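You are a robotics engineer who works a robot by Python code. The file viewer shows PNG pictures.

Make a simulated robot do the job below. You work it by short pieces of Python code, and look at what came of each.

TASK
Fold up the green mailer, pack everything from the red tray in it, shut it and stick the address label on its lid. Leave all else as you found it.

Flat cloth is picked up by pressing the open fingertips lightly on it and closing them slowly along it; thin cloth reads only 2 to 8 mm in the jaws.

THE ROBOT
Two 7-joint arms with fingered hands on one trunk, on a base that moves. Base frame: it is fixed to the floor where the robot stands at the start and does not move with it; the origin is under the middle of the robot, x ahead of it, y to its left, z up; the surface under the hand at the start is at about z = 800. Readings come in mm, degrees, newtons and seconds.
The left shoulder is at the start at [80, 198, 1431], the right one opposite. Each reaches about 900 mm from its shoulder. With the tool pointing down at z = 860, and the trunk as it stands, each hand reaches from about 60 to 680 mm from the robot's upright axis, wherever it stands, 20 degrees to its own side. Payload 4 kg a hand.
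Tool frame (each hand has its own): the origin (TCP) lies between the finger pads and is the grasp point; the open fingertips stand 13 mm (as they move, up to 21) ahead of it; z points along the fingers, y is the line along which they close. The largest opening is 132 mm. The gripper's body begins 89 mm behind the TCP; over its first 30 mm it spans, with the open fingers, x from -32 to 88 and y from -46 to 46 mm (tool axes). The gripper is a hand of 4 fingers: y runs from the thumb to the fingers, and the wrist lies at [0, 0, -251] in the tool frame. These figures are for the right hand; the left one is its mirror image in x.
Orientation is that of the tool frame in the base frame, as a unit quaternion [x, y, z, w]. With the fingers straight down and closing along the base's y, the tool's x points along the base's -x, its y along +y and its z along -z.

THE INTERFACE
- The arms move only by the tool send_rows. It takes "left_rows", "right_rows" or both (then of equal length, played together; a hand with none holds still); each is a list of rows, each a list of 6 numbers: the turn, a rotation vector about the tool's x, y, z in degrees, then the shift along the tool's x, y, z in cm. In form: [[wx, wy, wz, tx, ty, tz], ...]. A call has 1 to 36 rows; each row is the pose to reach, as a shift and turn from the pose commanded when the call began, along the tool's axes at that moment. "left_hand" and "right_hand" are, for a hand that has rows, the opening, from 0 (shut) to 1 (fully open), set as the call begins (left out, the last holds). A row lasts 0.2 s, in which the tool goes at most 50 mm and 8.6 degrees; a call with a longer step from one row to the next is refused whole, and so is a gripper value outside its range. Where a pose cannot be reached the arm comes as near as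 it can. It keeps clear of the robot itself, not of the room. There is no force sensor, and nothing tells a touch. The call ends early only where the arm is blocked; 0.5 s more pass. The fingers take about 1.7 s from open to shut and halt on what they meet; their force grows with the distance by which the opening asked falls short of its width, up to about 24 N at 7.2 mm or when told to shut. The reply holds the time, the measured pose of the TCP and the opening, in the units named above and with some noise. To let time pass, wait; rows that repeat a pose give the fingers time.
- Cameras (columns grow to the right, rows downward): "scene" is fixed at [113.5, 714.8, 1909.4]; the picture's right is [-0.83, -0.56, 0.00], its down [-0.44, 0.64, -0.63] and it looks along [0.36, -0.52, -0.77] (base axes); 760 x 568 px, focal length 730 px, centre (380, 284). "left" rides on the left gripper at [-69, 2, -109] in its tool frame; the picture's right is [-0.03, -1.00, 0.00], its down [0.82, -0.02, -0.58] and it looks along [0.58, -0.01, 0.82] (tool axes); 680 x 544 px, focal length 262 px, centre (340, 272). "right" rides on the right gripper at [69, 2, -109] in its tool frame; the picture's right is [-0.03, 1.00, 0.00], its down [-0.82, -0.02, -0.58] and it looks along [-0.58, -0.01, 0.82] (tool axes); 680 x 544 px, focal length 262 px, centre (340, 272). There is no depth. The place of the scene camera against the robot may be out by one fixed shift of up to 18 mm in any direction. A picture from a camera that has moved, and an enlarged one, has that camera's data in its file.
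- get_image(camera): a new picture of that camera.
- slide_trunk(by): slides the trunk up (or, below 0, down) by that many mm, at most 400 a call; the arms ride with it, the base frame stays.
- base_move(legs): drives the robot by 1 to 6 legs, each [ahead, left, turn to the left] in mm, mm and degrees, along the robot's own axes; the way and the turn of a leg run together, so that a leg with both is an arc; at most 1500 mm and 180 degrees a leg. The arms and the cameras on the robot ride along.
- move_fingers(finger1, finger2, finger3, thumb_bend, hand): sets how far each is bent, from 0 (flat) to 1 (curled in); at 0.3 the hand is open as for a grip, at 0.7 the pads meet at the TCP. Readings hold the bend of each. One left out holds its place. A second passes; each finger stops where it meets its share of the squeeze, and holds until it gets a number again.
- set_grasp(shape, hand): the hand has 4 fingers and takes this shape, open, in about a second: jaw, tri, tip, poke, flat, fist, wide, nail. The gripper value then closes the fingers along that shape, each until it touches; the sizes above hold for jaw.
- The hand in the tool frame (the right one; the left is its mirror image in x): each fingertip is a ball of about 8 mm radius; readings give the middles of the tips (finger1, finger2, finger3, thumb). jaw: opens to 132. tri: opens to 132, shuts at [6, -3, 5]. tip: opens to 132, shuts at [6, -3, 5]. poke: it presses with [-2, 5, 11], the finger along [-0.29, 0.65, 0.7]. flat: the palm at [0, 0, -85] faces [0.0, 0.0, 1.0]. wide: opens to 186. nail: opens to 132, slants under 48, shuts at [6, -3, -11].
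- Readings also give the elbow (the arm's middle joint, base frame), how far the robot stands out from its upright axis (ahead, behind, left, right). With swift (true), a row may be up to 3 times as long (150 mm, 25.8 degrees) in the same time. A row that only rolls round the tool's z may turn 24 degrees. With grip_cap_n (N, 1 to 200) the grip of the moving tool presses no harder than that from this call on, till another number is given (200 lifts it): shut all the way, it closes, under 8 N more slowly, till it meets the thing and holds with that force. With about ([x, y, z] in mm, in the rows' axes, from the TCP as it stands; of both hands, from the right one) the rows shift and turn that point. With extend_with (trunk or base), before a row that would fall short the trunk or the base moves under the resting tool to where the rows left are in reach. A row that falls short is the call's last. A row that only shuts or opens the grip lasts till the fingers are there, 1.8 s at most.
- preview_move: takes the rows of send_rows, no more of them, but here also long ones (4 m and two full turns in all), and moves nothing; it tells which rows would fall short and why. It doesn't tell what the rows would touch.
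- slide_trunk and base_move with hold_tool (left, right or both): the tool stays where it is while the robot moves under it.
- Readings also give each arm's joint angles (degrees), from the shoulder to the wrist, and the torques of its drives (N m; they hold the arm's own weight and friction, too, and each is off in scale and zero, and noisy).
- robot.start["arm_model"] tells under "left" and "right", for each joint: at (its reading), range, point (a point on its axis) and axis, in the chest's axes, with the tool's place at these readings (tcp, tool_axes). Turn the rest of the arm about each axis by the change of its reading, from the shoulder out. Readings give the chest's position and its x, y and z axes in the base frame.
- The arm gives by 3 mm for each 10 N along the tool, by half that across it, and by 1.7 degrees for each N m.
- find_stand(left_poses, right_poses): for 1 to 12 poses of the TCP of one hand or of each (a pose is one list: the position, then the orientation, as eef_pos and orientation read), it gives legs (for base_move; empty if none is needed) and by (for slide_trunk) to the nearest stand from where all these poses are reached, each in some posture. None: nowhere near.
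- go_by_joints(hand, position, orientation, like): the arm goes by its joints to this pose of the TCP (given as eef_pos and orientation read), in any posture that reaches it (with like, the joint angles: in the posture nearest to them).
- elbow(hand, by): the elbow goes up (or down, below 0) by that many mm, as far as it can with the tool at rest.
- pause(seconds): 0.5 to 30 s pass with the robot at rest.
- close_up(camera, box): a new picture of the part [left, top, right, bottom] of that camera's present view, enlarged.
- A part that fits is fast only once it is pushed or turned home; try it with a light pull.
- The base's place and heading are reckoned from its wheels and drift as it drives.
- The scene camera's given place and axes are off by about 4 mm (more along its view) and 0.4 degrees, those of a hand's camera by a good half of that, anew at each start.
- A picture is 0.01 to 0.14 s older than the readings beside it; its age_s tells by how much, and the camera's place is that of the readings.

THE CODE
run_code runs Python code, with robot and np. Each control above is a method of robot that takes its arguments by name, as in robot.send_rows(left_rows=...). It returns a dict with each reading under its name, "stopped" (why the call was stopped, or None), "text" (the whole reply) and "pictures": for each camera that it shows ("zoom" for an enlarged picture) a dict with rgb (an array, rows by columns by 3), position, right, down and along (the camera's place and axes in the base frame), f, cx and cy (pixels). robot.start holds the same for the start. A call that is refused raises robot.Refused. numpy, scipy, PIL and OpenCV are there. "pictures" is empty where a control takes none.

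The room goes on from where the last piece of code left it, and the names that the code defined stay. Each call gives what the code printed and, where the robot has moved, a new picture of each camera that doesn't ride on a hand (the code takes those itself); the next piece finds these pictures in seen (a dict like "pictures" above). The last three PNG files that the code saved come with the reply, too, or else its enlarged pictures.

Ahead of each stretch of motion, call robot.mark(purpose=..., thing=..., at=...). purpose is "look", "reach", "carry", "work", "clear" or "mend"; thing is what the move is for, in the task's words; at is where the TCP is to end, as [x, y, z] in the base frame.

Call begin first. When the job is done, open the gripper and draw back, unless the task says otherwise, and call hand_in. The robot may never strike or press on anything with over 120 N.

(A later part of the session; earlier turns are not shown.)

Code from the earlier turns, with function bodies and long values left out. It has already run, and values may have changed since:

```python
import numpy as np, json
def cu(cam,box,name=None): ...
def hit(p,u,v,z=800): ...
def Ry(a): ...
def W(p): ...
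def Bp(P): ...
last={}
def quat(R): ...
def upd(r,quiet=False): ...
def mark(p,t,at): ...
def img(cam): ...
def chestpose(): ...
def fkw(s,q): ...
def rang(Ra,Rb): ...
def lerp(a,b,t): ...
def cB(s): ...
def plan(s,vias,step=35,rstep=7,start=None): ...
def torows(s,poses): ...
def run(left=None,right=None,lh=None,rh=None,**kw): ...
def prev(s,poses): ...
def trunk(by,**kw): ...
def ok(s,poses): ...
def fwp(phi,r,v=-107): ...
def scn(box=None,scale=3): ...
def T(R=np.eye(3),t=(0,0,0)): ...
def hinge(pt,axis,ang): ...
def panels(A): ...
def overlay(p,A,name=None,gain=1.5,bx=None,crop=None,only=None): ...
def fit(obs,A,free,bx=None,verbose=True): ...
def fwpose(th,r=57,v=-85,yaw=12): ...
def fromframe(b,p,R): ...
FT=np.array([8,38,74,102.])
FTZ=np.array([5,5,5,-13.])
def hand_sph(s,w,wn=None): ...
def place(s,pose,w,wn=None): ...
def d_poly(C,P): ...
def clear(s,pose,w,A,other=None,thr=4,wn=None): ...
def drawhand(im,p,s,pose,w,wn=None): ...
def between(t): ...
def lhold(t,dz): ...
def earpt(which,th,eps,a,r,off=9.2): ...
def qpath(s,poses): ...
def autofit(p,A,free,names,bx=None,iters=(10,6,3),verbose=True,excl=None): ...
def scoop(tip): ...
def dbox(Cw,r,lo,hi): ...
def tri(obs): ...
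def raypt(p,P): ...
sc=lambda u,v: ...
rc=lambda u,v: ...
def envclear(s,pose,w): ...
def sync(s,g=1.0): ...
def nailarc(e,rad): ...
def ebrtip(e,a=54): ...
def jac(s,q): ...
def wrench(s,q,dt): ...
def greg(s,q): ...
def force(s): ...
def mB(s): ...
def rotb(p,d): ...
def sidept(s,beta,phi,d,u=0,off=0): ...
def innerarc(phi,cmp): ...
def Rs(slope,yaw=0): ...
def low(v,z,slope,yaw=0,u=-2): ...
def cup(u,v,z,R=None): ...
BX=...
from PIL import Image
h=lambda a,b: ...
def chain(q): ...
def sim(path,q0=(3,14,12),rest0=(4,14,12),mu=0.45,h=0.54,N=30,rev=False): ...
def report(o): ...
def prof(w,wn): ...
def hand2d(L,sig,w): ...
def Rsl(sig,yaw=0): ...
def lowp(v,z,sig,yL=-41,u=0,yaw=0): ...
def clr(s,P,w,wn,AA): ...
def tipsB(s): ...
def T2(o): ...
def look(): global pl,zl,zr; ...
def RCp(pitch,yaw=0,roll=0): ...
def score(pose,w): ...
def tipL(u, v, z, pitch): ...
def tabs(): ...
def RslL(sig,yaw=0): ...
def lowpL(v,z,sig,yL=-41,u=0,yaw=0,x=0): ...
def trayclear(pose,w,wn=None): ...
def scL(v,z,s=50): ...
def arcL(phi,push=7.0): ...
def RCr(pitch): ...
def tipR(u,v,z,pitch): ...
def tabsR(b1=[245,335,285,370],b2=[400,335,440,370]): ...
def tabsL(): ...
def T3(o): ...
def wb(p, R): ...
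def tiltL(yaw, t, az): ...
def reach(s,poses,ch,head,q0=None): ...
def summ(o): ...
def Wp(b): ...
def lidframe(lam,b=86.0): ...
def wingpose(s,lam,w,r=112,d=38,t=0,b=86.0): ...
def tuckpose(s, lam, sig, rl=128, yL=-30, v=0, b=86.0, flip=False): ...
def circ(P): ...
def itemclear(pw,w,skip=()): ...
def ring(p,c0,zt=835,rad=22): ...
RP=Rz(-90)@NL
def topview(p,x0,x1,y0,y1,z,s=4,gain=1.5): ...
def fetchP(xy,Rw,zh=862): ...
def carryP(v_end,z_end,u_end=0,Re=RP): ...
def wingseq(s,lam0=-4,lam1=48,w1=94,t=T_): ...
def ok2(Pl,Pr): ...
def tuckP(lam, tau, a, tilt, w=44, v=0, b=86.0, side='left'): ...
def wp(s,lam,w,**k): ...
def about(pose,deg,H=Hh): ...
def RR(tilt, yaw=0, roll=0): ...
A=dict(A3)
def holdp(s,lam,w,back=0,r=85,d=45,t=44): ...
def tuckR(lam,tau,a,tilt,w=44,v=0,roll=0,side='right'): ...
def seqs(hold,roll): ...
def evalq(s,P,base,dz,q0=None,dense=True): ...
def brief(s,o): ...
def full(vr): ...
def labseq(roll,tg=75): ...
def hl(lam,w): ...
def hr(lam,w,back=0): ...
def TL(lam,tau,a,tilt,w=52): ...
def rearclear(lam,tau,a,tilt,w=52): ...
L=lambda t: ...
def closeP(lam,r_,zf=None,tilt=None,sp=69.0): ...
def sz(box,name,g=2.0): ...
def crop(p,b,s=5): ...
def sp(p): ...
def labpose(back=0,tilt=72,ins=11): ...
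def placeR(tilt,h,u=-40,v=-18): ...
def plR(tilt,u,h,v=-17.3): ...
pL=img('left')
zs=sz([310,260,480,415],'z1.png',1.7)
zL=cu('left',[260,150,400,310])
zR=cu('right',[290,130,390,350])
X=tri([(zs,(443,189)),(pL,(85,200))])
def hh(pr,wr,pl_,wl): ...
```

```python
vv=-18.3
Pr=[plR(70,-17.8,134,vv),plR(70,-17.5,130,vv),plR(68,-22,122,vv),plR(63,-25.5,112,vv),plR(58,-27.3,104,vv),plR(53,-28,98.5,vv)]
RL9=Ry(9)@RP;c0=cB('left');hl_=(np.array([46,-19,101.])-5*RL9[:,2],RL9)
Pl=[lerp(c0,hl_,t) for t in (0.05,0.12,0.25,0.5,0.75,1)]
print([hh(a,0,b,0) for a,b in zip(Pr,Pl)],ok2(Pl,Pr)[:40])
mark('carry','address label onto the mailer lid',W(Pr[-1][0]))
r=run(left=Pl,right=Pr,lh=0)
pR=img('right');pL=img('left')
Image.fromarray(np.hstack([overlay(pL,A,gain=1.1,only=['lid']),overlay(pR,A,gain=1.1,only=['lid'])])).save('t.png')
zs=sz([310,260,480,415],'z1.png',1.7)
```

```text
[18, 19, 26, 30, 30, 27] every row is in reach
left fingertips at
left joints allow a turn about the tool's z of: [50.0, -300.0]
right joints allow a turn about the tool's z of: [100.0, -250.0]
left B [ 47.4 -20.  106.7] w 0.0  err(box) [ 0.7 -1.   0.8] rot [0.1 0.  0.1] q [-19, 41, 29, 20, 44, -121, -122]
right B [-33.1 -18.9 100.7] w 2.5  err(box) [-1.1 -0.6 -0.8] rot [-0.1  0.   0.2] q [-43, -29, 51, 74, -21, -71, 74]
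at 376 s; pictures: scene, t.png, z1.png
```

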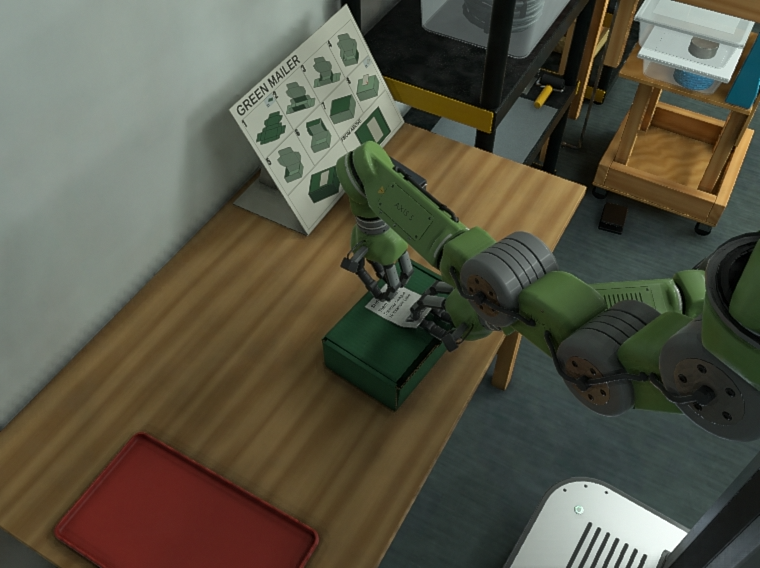

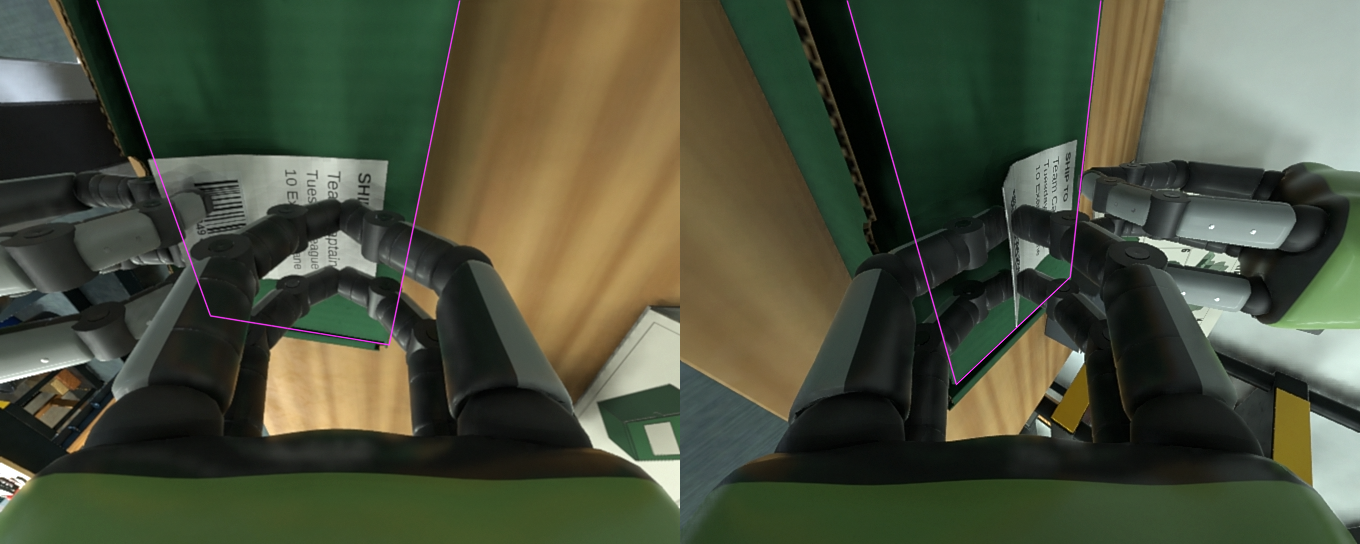

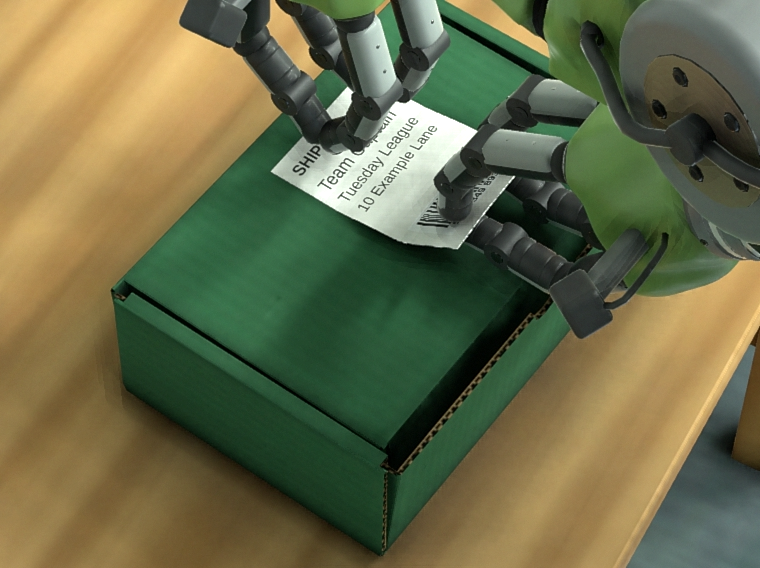

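```python
e=[Bp(hit(pL,*u,877.7)).round(1) for u in [(388,161),(376,276)]];print(e)
uf=(e[0][0]+e[1][0])/2;vc=(e[0][1]+e[1][1])/2
if abs(uf-65)<4 and abs(vc+18)<5:
    mark('work','press the address label onto the lid',W(np.array([45,-18,90.])))
    r=run(left=[(np.array([45,vc+1,z_])-5*RL9[:,2],RL9) for z_ in (91,85,80)]);force('left')
    print(tipsB('left'))
    x=cB('right');y=x[1][:,1]
    mark('clear','address label',W(x[0]+7*y))
    r=run(right=[(x[0]+3*y,x[1]),(x[0]+7.5*y,x[1]),(x[0]+7.5*y,x[1])],rh=30/132,grip_cap_n=200)
    print(last['right_fingertips'],last['right_bend'])
    pR=img('right');pL=img('left')
    Image.fromarray(np.hstack([overlay(pL,A,gain=1.1,only=['lid']),overlay(pR,A,gain=1.3,only=['lid'])])).save('t.png')
    zs=sz([340,270,470,385],'z1.png',1.7)
```

```text
[array([64.2, 22.6, 77.7]), array([ 65.6, -46.1,  77.7])]
at 376 s; pictures: none, as the robot has not moved
```

```python
vc=-15.7
mark('work','press the address label onto the lid',W(np.array([45,-16,90.])))
r=run(left=[(np.array([45,vc+0.5,z_])-5*RL9[:,2],RL9) for z_ in (91,85,80)]);force('left')
print(tipsB('left'))
x=cB('right');y=x[1][:,1]
mark('clear','address label',W(x[0]+7*y))
r=run(right=[(x[0]+3*y,x[1]),(x[0]+7.5*y,x[1]),(x[0]+7.5*y,x[1])],rh=30/132,grip_cap_n=200)
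print(last['right_fingertips'],last['right_bend'])
pR=img('right');pL=img('left')
Image.fromarray(np.hstack([overlay(pL,A,gain=1.1,only=['lid']),overlay(pR,A,gain=1.3,only=['lid'])])).save('t.png')
zs=sz([340,270,470,385],'z1.png',1.7)
```

```text
left joints allow a turn about the tool's z of: [50.0, -300.0]
left B [ 47.6 -14.5  91.3] w 0.0  err(box) [1.8 0.7 6.4] rot [ 0.1 -0.4  0.1] q [-19, 42, 25, 20, 42, -118, -124]
left pushes with [ 19.1  -6.  -12. ] N, moment [ 1.44  4.58 -0.15]
[[ 41.5   3.4  87.1]
 [ 42.4 -32.6  88. ]
 [ 50.3 -32.1  86.5]
 [ 51.    5.2  86.4]]
right joints allow a turn about the tool's z of: [100.0, -250.0]
right B [-28.7 -19.4 108.4] w 34.4  err(box) [-1.2 -1.1  0.9] rot [0.  0.1 0.3] q [-42, -29, 51, 74, -21, -71, 73]
[[18.1, 18.7, 5.6], [-17.8, 20.0, 4.9], [-18.2, -24.1, 5.0], [17.2, -27.1, 4.7]] [0.63, 0.63, 0.6, 0.58]
at 378 s; pictures: scene, t.png, z1.png
```

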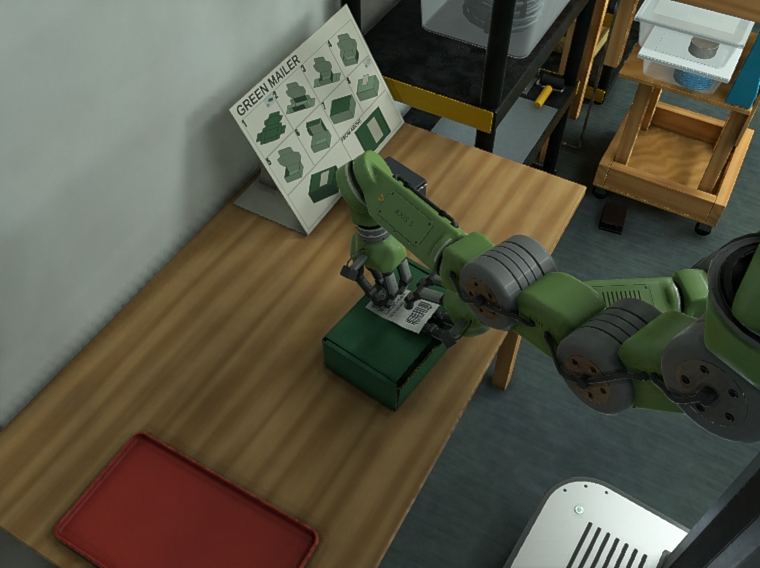

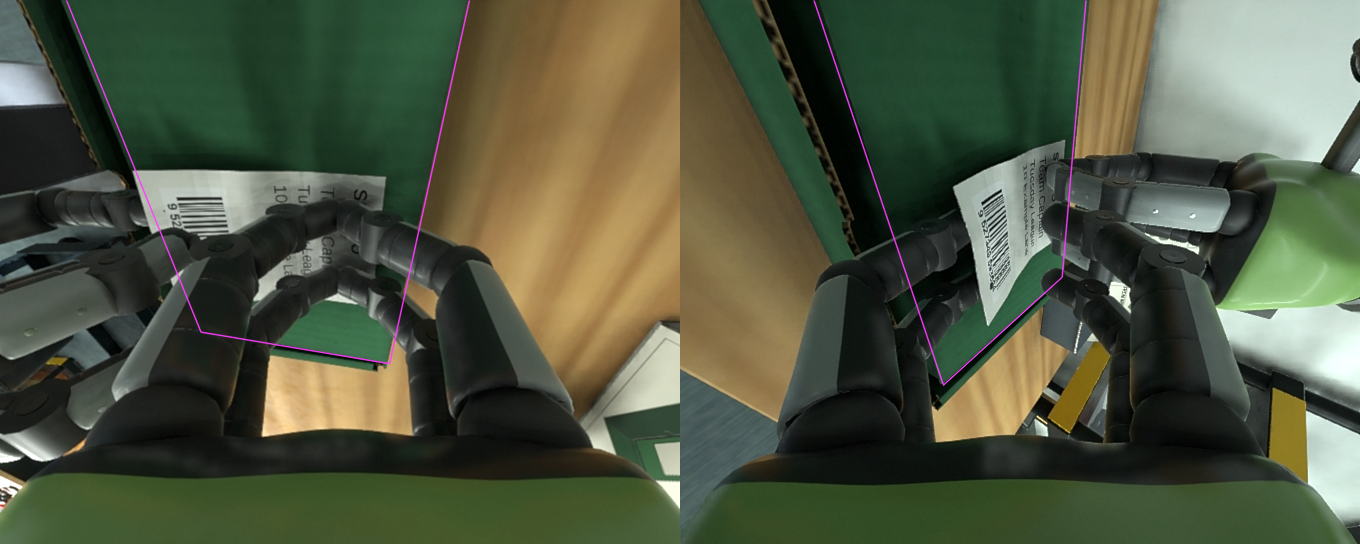

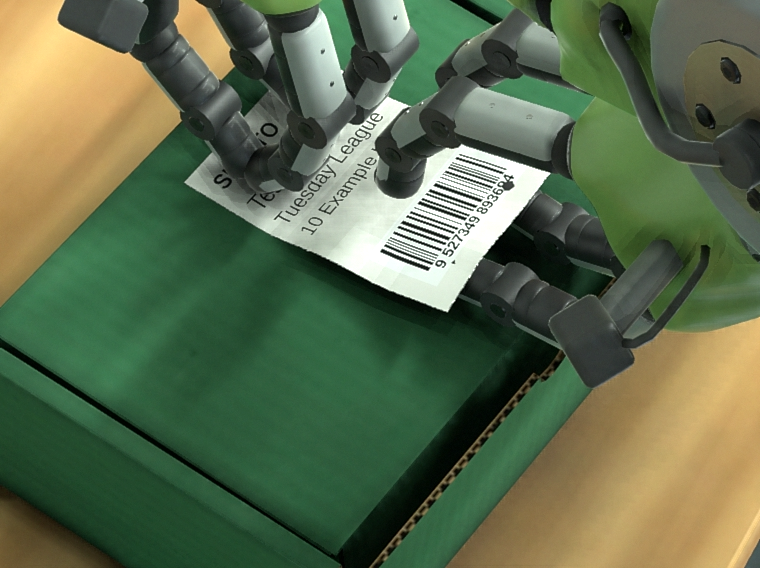

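```python
x=cB('right');t0=tipsB('right');print(t0)
r=run(right=[(x[0]+[-3,0,0.3],x[1]),(x[0]+[-6,0,0.6],x[1])]);force('right')
print(tipsB('right'),last['right_bend'])
pR2=img('right');pL2=img('left')
Image.fromarray(np.hstack([overlay(pL2,A,gain=1.1,only=['lid']),overlay(pR2,A,gain=1.3,only=['lid'])])).save('t.png')
zs2=sz([340,270,470,385],'z1.png',1.7)
```

```text
[[-13.   -1.3 120. ]
 [-12.6 -37.2 121.4]
 [-39.1 -37.7  86.1]
 [-41.3  -2.3  83.9]]
right joints allow a turn about the tool's z of: [100.0, -250.0]
right B [-33.8 -18.4 109.7] w 31.3  err(box) [-0.3 -0.1  1.6] rot [0.  0.1 0.3] q [-43, -30, 52, 75, -21, -72, 74]
right pushes with [-4.2 -1.2  1.1] N, moment [ 0.09 -0.35 -0.04]
[[-1.290e+01  6.000e-01  1.278e+02]
 [-1.330e+01 -3.590e+01  1.267e+02]
 [-4.400e+01 -3.590e+01  8.590e+01]
 [-4.380e+01  1.000e-01  8.480e+01]] [0.59, 0.59, 0.59, 0.6]
at 379 s; pictures: scene, t.png, z1.png
```

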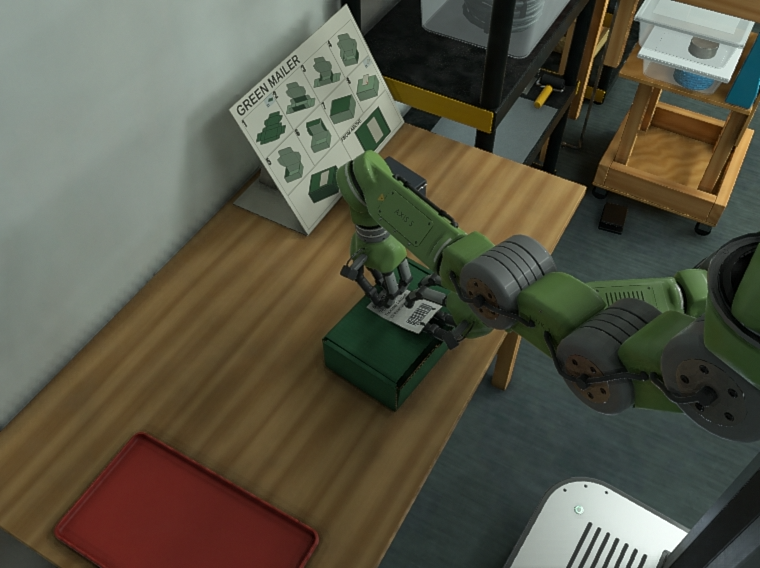

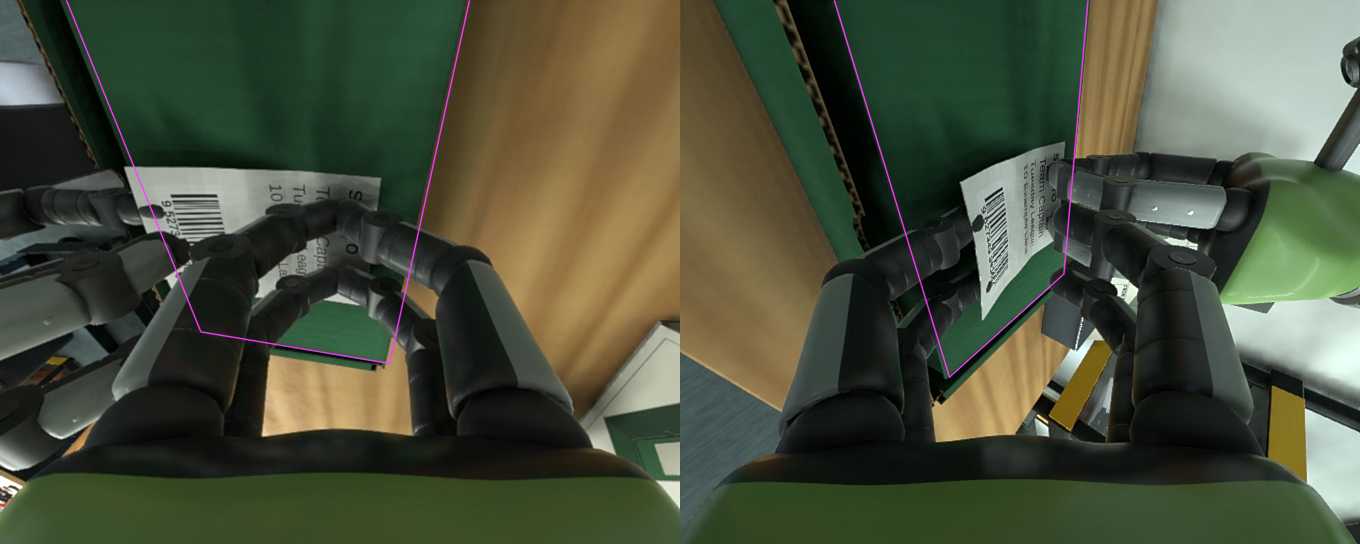

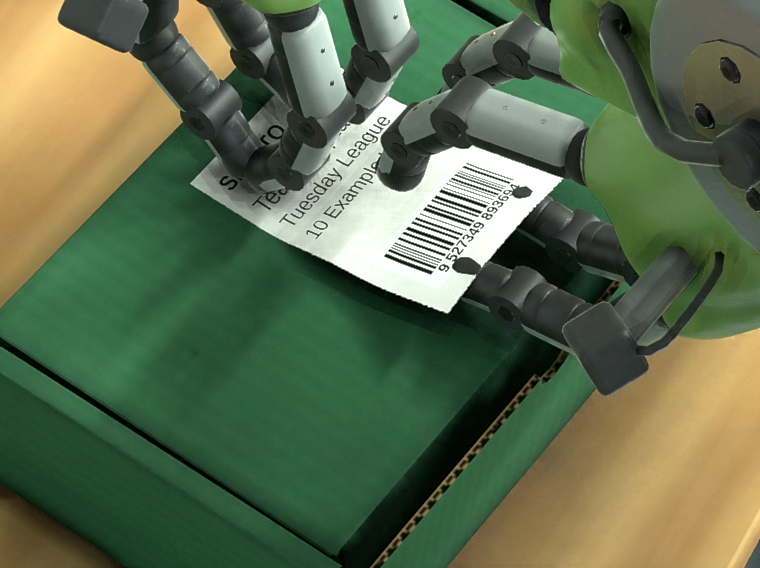

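```python
print(FT,FTZ)
x=cB('right');y=x[1][:,1];near0=x[0]+5*x[1][:,2]-23.5*y;print(near0)
def rollP(tilt,near,yn=23.5):
    R=RR(tilt,0,180);return (np.array(near,float)+yn*R[:,1]-5*R[:,2],R)
tl=[53,53,46,38,30,22,14,7,2,-1]
Pr=[rollP(t,near0+[min(i,4)*0.5,0,1.0 if i>2 else 0]) for i,t in enumerate(tl)]
c0=cB('left');pk=(np.array([35,175,165.]),RP)
Pl=plan('left',[(c0[0]+[1,0,22],c0[1],14),(c0[0]+[8,55,50],c0[1],45),pk+(45,)])
Pr=[x]*1+Pr;Pl=(Pl+[Pl[-1]]*12)[:len(Pr)]
print(len(Pl),[hh(a,31,b,0) for a,b in zip(Pr,Pl)],ok2(Pl,Pr)[:40],qpath('right',Pr)[-1],[clear('right',a,31,A,thr=1.5) for a in Pr])
```

```text
[  8.  38.  74. 102.] [  5.   5.   5. -13.]
[-43.62904037 -18.3         86.32183184]
11 [14, 21, 31, 42, 68, 71, 87, 81, 78, 76, 76] every row is in reach
left fingertips at (0, [-25, 9, 56, 31, 41, -120, 68]) [[], [], [], [], [], [], [], [], [], [], []]
at 379 s; pictures: scene
```

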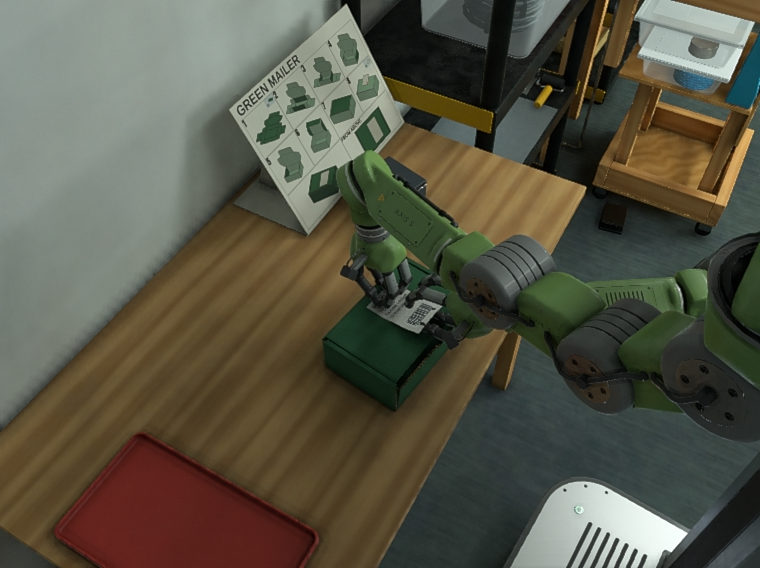

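```python
mark('mend','address label, clinging to the fingertips',W(Pr[-1][0]))
r=run(left=Pl,right=Pr)
print(tipsB('right'),last['right_bend'])
pR=img('right');pL=img('left')
Image.fromarray(np.hstack([overlay(pL,A,gain=1.1,only=['lid']),overlay(pR,A,gain=1.3,only=['lid'])])).save('t.png')
zs=sz([340,270,470,385],'z1.png',1.7)
```

```text
left joints allow a turn about the tool's z of: [60.0, -310.0]
right joints allow a turn about the tool's z of: [110.0, -250.0]
left B [ 34.4 176.7 165.1] w 0.0  err(box) [-0.6  1.7  0.1] rot [ 0.1 -0.2  0.2] q [1, 13, 56, 39, 52, -137, -131]
right B [-19.3 -18.8  93.2] w 17.9  err(box) [-1.2 -0.5  1.3] rot [0.1 0.2 0.1] q [-25, 8, 58, 30, 41, -120, 68]
[[ -2.2  -1.1  88.1]
 [ -2.4 -37.1  88.4]
 [-34.4 -36.9  87.9]
 [-34.9   1.   88.1]] [0.64, 0.65, 0.66, 0.65]
at 382 s; pictures: scene, t.png, z1.png
```

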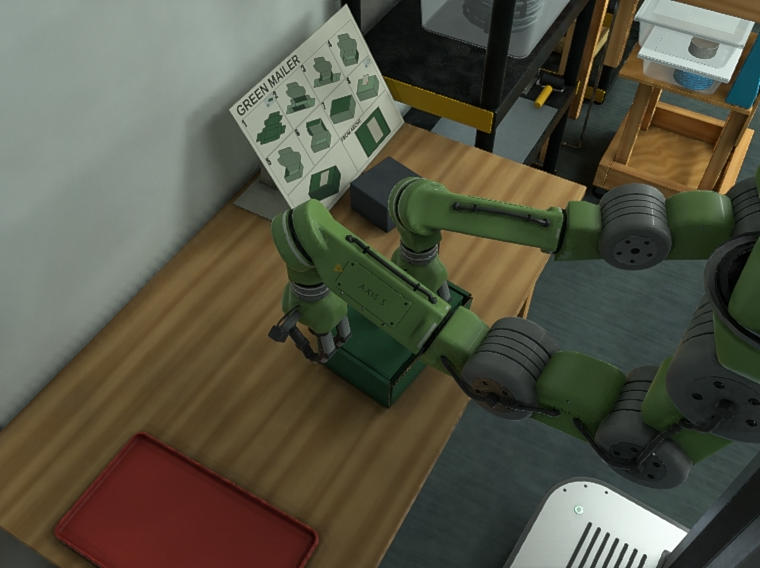

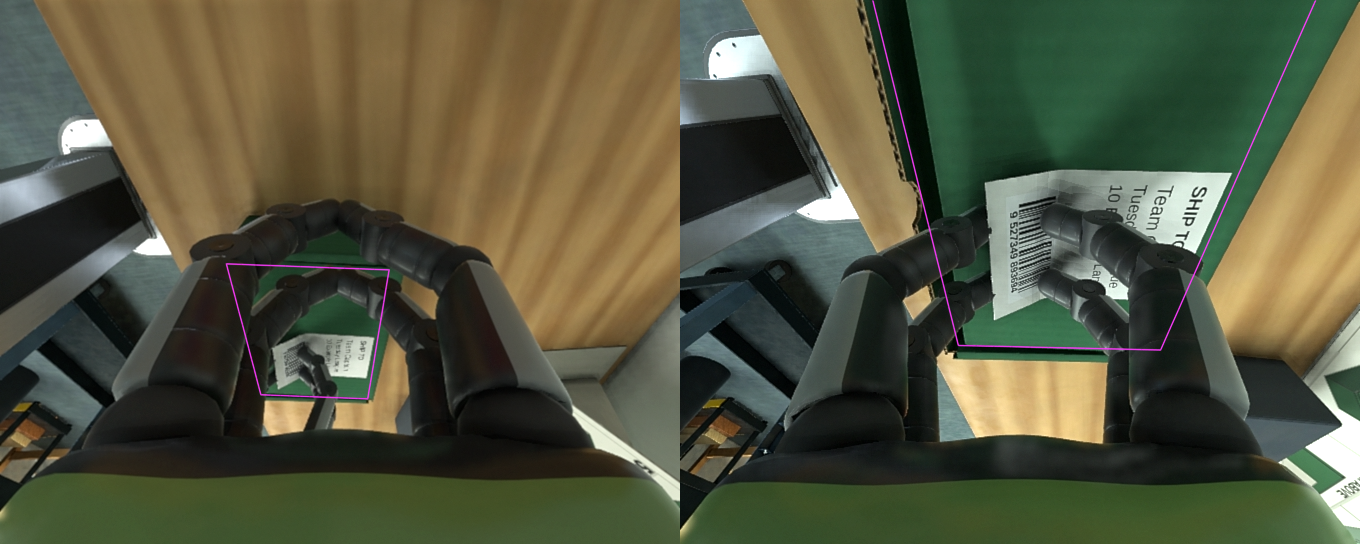

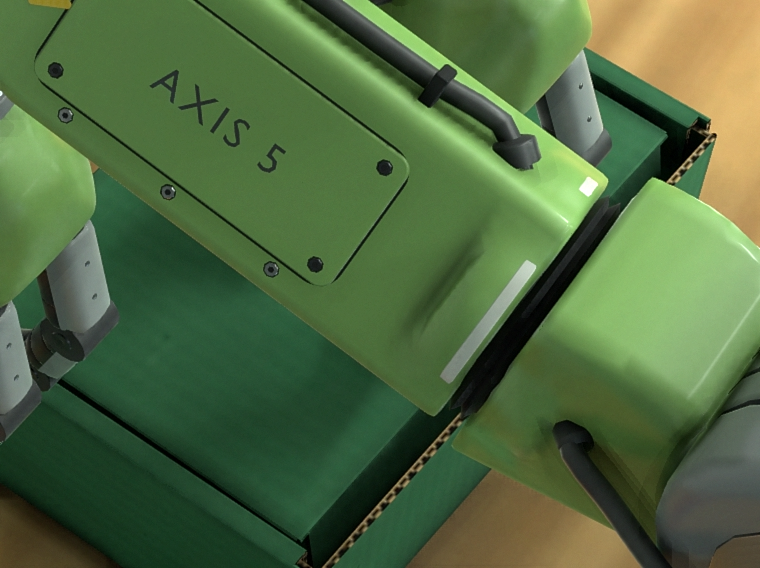

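```python
zR=cu('right',[250,150,450,330]);Image.fromarray(np.clip(zR['rgb']*1.5,0,255).astype(np.uint8)).save('l1.png')
zL=cu('left',[260,320,390,410]);Image.fromarray(np.clip(zL['rgb']*1.5,0,255).astype(np.uint8)).save('l0.png')
A4,B4=fit([(zs,'lid',2,(305,541)),(zs,'lid',1,(668,131)),(zs,'f',8,(713,134)),(pR,'lid',(0,3),(1355-680,5)),(pR,'lid',(0,3),(1258-680,200)),(pR,'lid',3,(1184-680,352))],A,['x','y','a'])
print(BX);force('right');print(r['text'][:1800])
```

```text
{'x': 488.4, 'y': 41.4, 'a': 50.4} res [ 140.3  -19.6 -123.3  150.3  -65.2  -58.9  -48.7  -10.6  -64.6   14.6]
{'c': array([515.27991779,  42.94518506, 800.        ]), 'a': np.float64(-2.510643394030751)}
right pushes with [2.  1.5 0.8] N, moment [-0.32  0.65 -0.07]
clock: 381.8
left_eef_pos: [557.4, 218.0, 965.1]
left_orientation: [-0.693, 0.721, -0.001, 0.002]
left_width: 0.0
left_shape: wide
left_bend: [0.71, 0.71, 0.72, 0.71]
left_fingertips: [[-17.9, 5.4, 5.1], [18.1, 4.7, 4.0], [17.6, -3.4, 4.3], [-19.7, -4.1, 4.4]]
left_joint angles: [0.8, 12.9, 56.3, 38.7, 51.9, -137.4, -131.2]
left_joint torques: [0.22, 15.49, 12.17, 6.54, -0.04, -0.04, 0.07]
left_elbow: [251.0, 213.7, 1158.4]
right_eef_pos: [495.2, 25.0, 893.2]
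right_orientation: [0.722, 0.692, -0.007, -0.008]
right_width: 17.9
right_shape: jaw
right_bend: [0.64, 0.65, 0.66, 0.65]
right_fingertips: [[17.7, 17.2, 4.8], [-18.3, 16.9, 4.4], [-18.1, -15.0, 5.6], [19.8, -15.5, 5.4]]
right_joint angles: [-24.9, 8.3, 58.0, 29.8, 41.4, -119.9, 68.4]
right_joint torques: [-0.12, 13.84, 12.58, 6.8, 0.11, 0.04, 0.07]
right_elbow: [216.2, -105.1, 1147.2]
left joints allow a turn about the tool's z of: [60.0, -310.0]
right joints allow a turn about the tool's z of: [110.0, -250.0]
trunk travel left (down, up): [-756.0, 84.0]
robot x, y, heading: [-37.8, 10.9, 0.3]
stands out: [653.0, 275.0, 301.0, 287.0]
chest position: [-31.2, 11.5, 1348.6]
chest axes: [[1.0, 0.0016, -0.0031], [-0.0016, 1.0, -0.0006], [0.0031, 0.0006, 1.0]]
at 382 s; pictures: l1.png, l0.png
```

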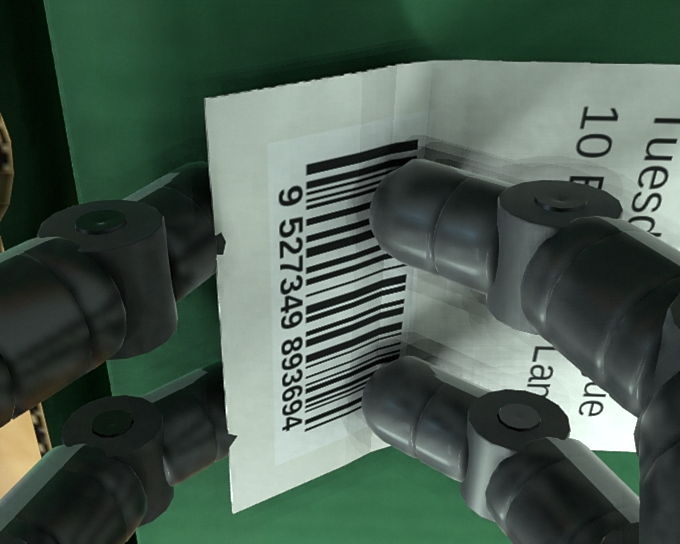

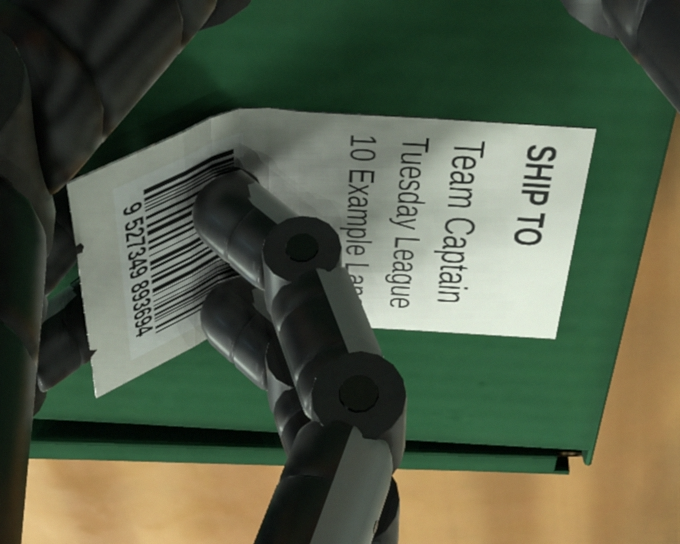

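```python
A4,B4=fit([(zs,'lid',2,(305,541)),(zs,'lid',3,(668,131)),(zs,'f',8,(713,134)),(pR,'lid',(0,1),(1355-680,5)),(pR,'lid',(0,1),(1258-680,200)),(zL,'lid',(0,1),(672,120)),(zL,'lid',0,(590,452))],A,['x','y','a'])
BX['c']=B4['c'];BX['a']=B4['a']
print('far',[Bp(hit(zL,*u,877.7)).round(1) for u in [(596,129),(556,338)]],Bp(hit(pR,1232-680,173,877.7)).round(1))
for nm,o in [('frontL',[(zL,(67,183)),(zR,(206,98))]),('frontR',[(zL,(97,397)),(zR,(233,512))]),('kinkL',[(zL,(255,108)),(zR,(435,61))])]:
    X=tri(o);print(nm,Bp(X[0]).round(1),X[1])
print(tipsB('right'),cB('right')[0],mB('right')[0])
Image.fromarray(np.hstack([overlay(pL,A,gain=1.1,only=['lid']),overlay(pR,A,gain=1.3,only=['lid','f'])])).save('t.png')
```

```text
{'x': 525.9, 'y': 42.3, 'a': -3.8} res [-1.8 -1.3 -0.1  0.5 -0.3 -1.2 -1.1 -3.  -0.4  0.7  0.4]
far [array([66.6, 20.7, 77.7]), array([ 66.4, -55.8,  77.7])] [67.4 17.4 77.7]
frontL [-42.6  17.6  93.7] [0.3, 0.3]
frontR [-43.8 -63.7  91.6] [0.2, 0.2]
kinkL [-7.9 16.4 70.8] [1.0, 1.0]
[[-12.8  -1.2  88.1]
 [-12.2 -37.2  88.4]
 [-44.1 -37.8  87.9]
 [-45.5   0.1  88.1]] [-28.21187717 -18.78786313  91.91093876] [-29.42893344 -19.32388259  93.2       ]
at 382 s; pictures: t.png
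```

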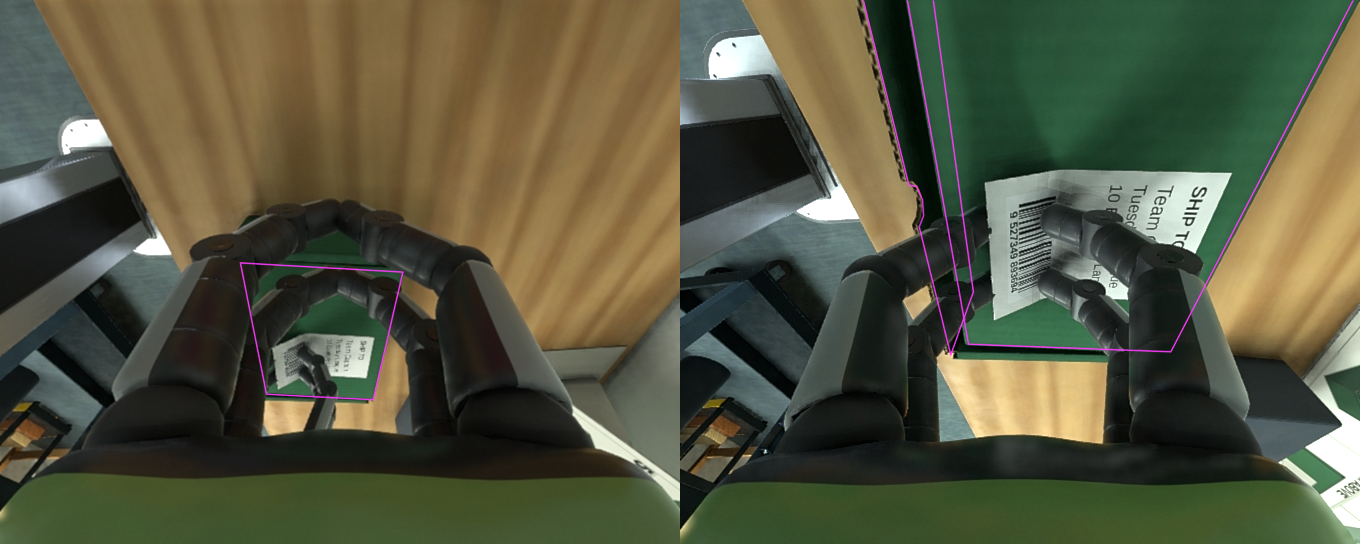

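```python
mark('work','smooth the address label onto the lid',W(cB('right')[0]+[-3,0,-9]))
r=upd(robot.move_fingers(finger1=0.54,finger2=0.54,hand='right'));print(last['right_bend'],tipsB('right'))
x=cB('right');R1=RR(-1.5,0,180)
r=run(right=[(x[0]+[-1.5,0,-4],R1),(x[0]+[-3,0,-7.5],R1),(x[0]+[-3,0,-10],R1)]);force('right');print(last['right_bend'],tipsB('right'))
pR=img('right');pL=img('left')
Image.fromarray(np.hstack([overlay(pL,A,gain=1.1,only=['lid']),overlay(pR,A,gain=1.3,only=['lid'])])).save('t.png')
```

```text
[0.54, 0.54, 0.66, 0.65] [[  3.7  -0.3  87.6]
 [  4.5 -36.3  87.4]
 [-44.8 -38.2  89.1]
 [-45.6   0.1  88.3]]
right joints allow a turn about the tool's z of: [110.0, -250.0]
right B [-29.1 -18.6  92.3] w 34.4  err(box) [ 2.1  0.2 10.4] rot [-0.1 -1.1  0. ] q [-25, 8, 58, 30, 40, -119, 69]
right pushes with [ -0.5   2.4 -13.4] N, moment [-0.1   0.45 -0.08]
[0.54, 0.54, 0.65, 0.65] [[  5.2  -0.8  86.4]
 [  5.  -36.4  86.8]
 [-44.7 -37.1  87.8]
 [-45.4  -1.   87. ]]
at 384 s; pictures: scene, t.png
```

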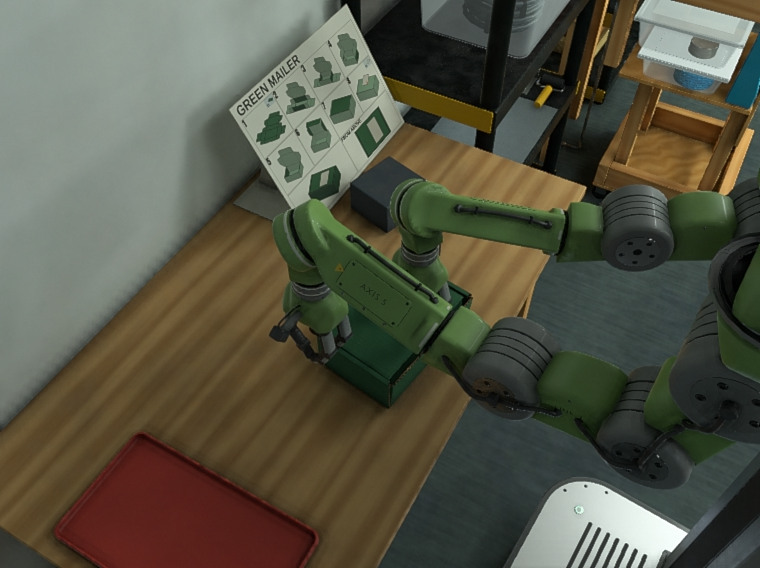

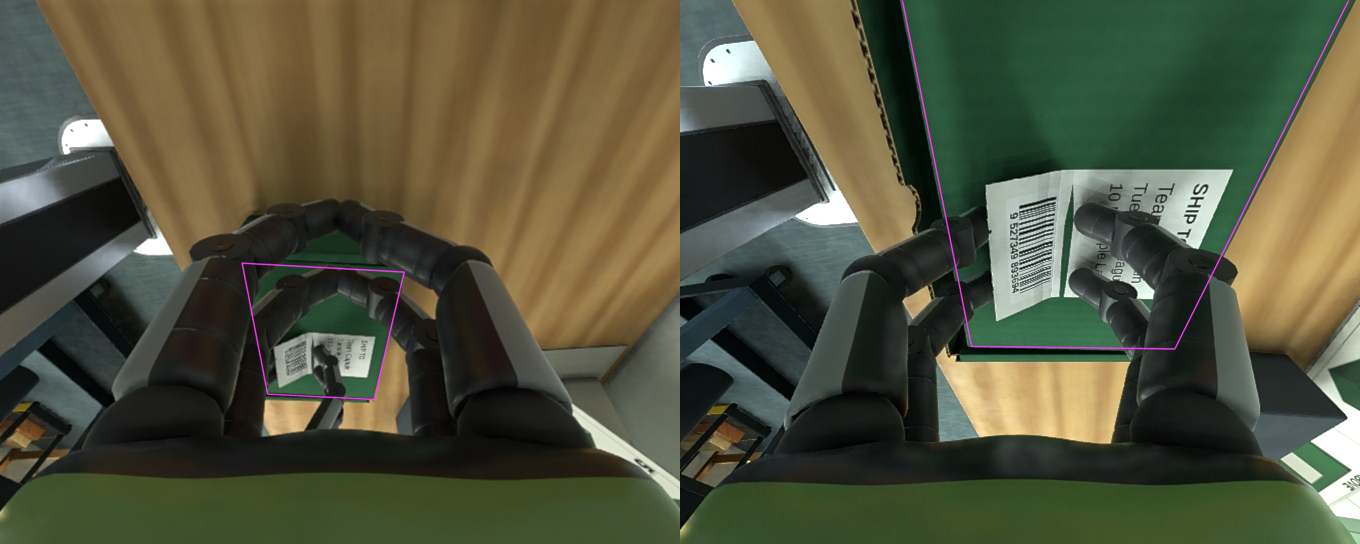

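```python
zR=cu('right',[290,160,450,320]);Image.fromarray(np.clip(zR['rgb']*1.5,0,255).astype(np.uint8)).save('l1.png')
zL=cu('left',[265,322,385,402]);Image.fromarray(np.clip(zL['rgb']*1.5,0,255).astype(np.uint8)).save('l0.png')
```

```text
at 384 s; pictures: l1.png, l0.png
```

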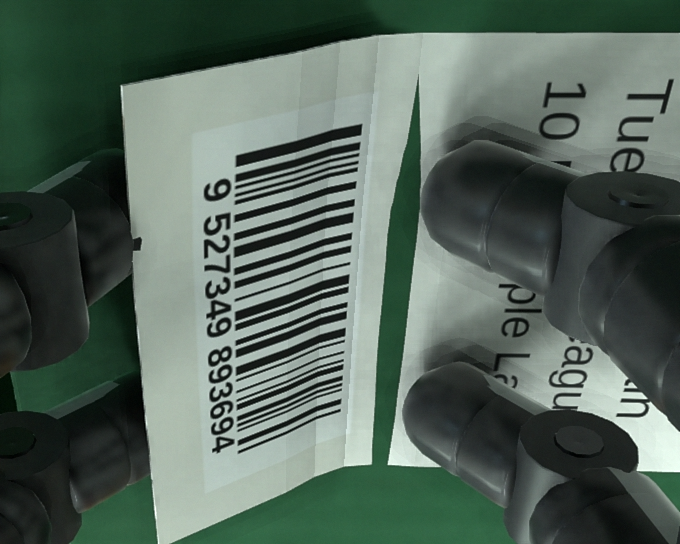

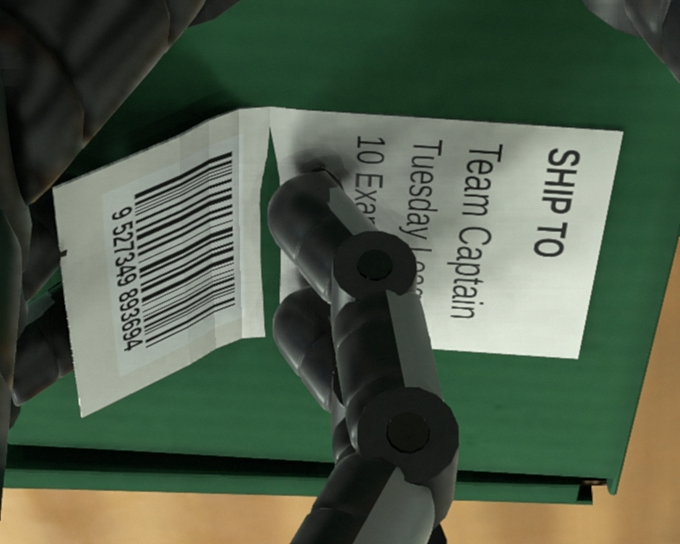

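```python
mark('mend','peel the fingertips off the address label',W(mB('right')[0]))
r=upd(robot.move_fingers(finger3=0.60,thumb_bend=0.60,hand='right'));print(last['right_bend'],tipsB('right'),mB('right')[0]);force('right')
pR=img('right');pL=img('left')
Image.fromarray(np.hstack([overlay(pL,A,gain=1.1,only=['lid']),overlay(pR,A,gain=1.3,only=['lid'])])).save('t.png')
zR=cu('right',[270,160,450,320]);Image.fromarray(np.clip(zR['rgb']*1.5,0,255).astype(np.uint8)).save('l1.png')
zL=cu('left',[265,322,385,402]);Image.fromarray(np.clip(zL['rgb']*1.5,0,255).astype(np.uint8)).save('l0.png')
```

```text
[0.55, 0.55, 0.6, 0.61] [[  3.3   1.1  85.5]
 [  3.9 -35.2  85.2]
 [-53.6 -35.4  86.9]
 [-52.5   0.7  84.8]] [-28.07978599 -17.02827784  91.        ]
right pushes with [ -2.3   2.5 -12.5] N, moment [-0.09  0.35 -0.07]
at 385 s; pictures: scene, t.png, l1.png, l0.png
```

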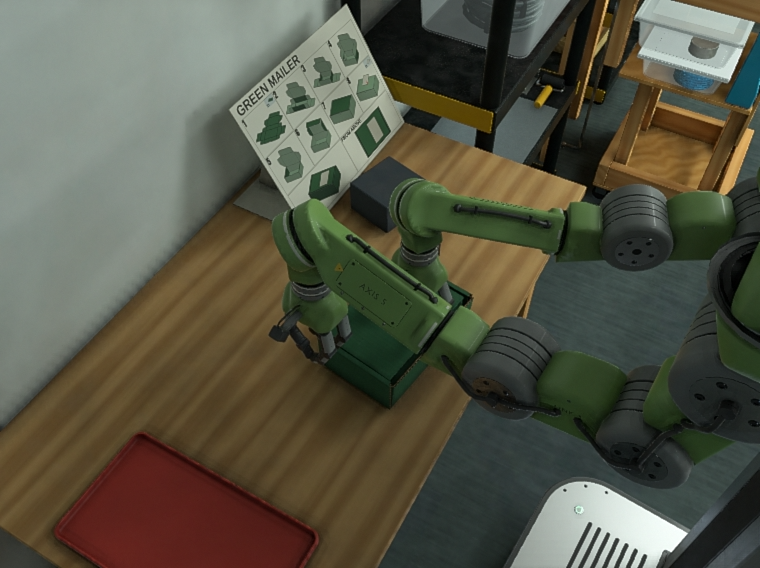

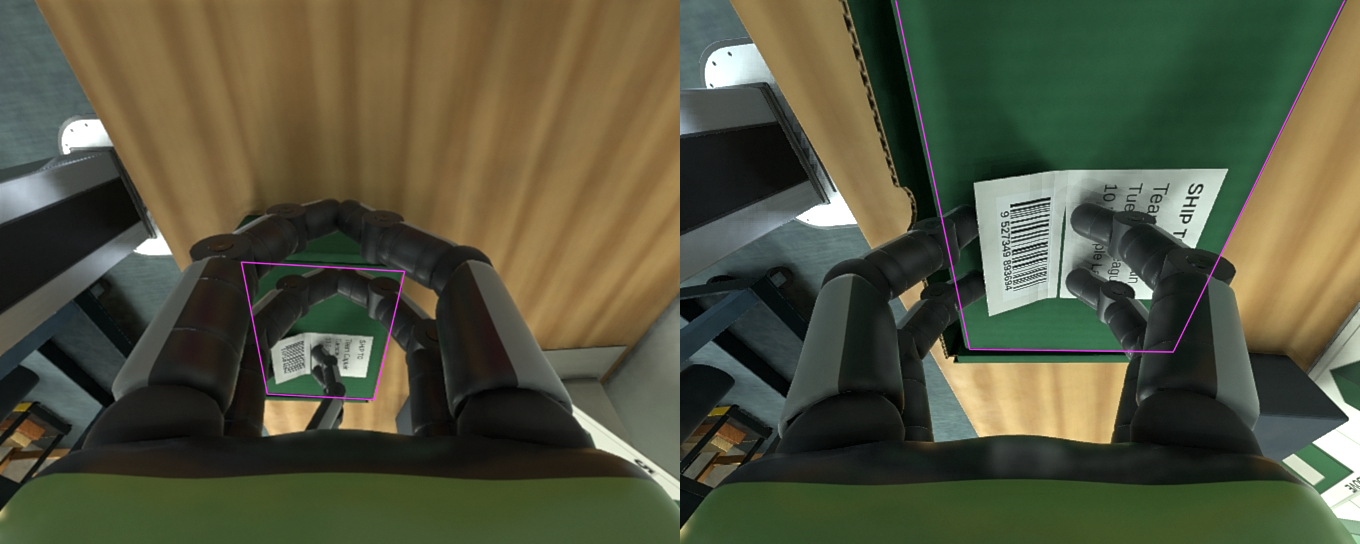

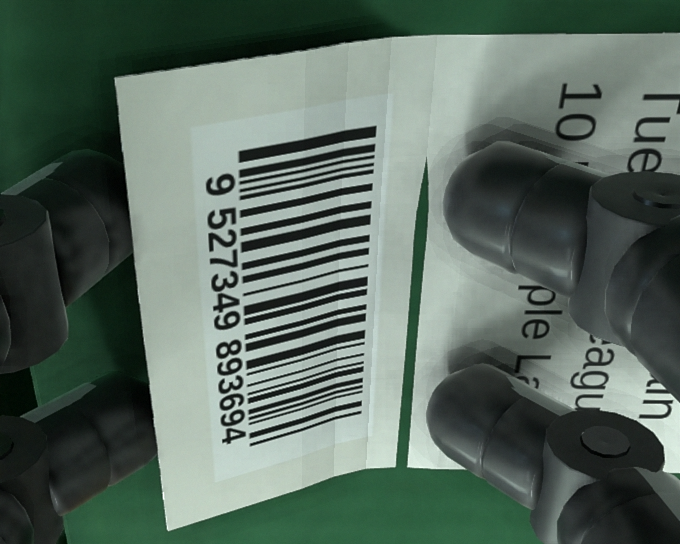

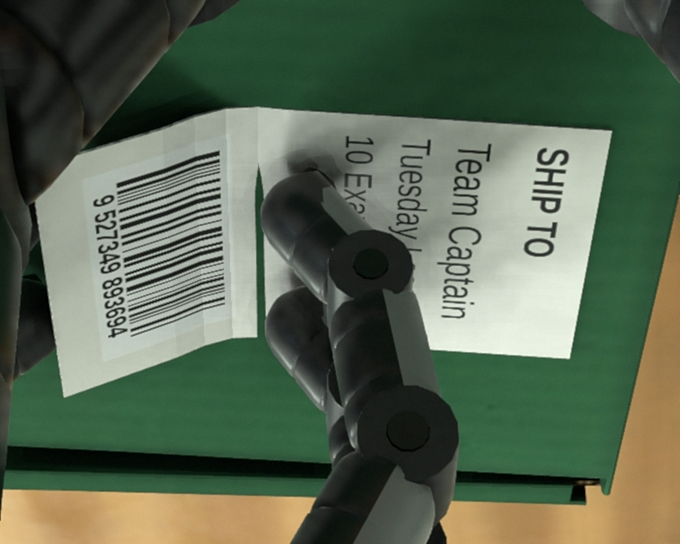

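```python
r=upd(robot.move_fingers(finger3=0.53,thumb_bend=0.53,hand='right'));print(last['right_bend'],tipsB('right'),mB('right')[0]);force('right')
pR=img('right');pL=img('left')
Image.fromarray(np.hstack([overlay(pL,A,gain=1.1,only=['lid']),overlay(pR,A,gain=1.3,only=['lid'])])).save('t.png')
zR=cu('right',[260,160,450,320]);Image.fromarray(np.clip(zR['rgb']*1.5,0,255).astype(np.uint8)).save('l1.png')
zL=cu('left',[265,322,385,402]);Image.fromarray(np.clip(zL['rgb']*1.5,0,255).astype(np.uint8)).save('l0.png')
```

```text
[0.55, 0.54, 0.53, 0.53] [[  4.1   0.1  85.1]
 [  4.4 -36.3  84.5]
 [-65.3 -36.   84.9]
 [-66.2   0.1  84.3]] [-29.71562989 -18.04021397  89.7       ]
right pushes with [  0.8   2.9 -12.4] N, moment [-0.13  0.33 -0.03]
at 386 s; pictures: scene, t.png, l1.png, l0.png
```

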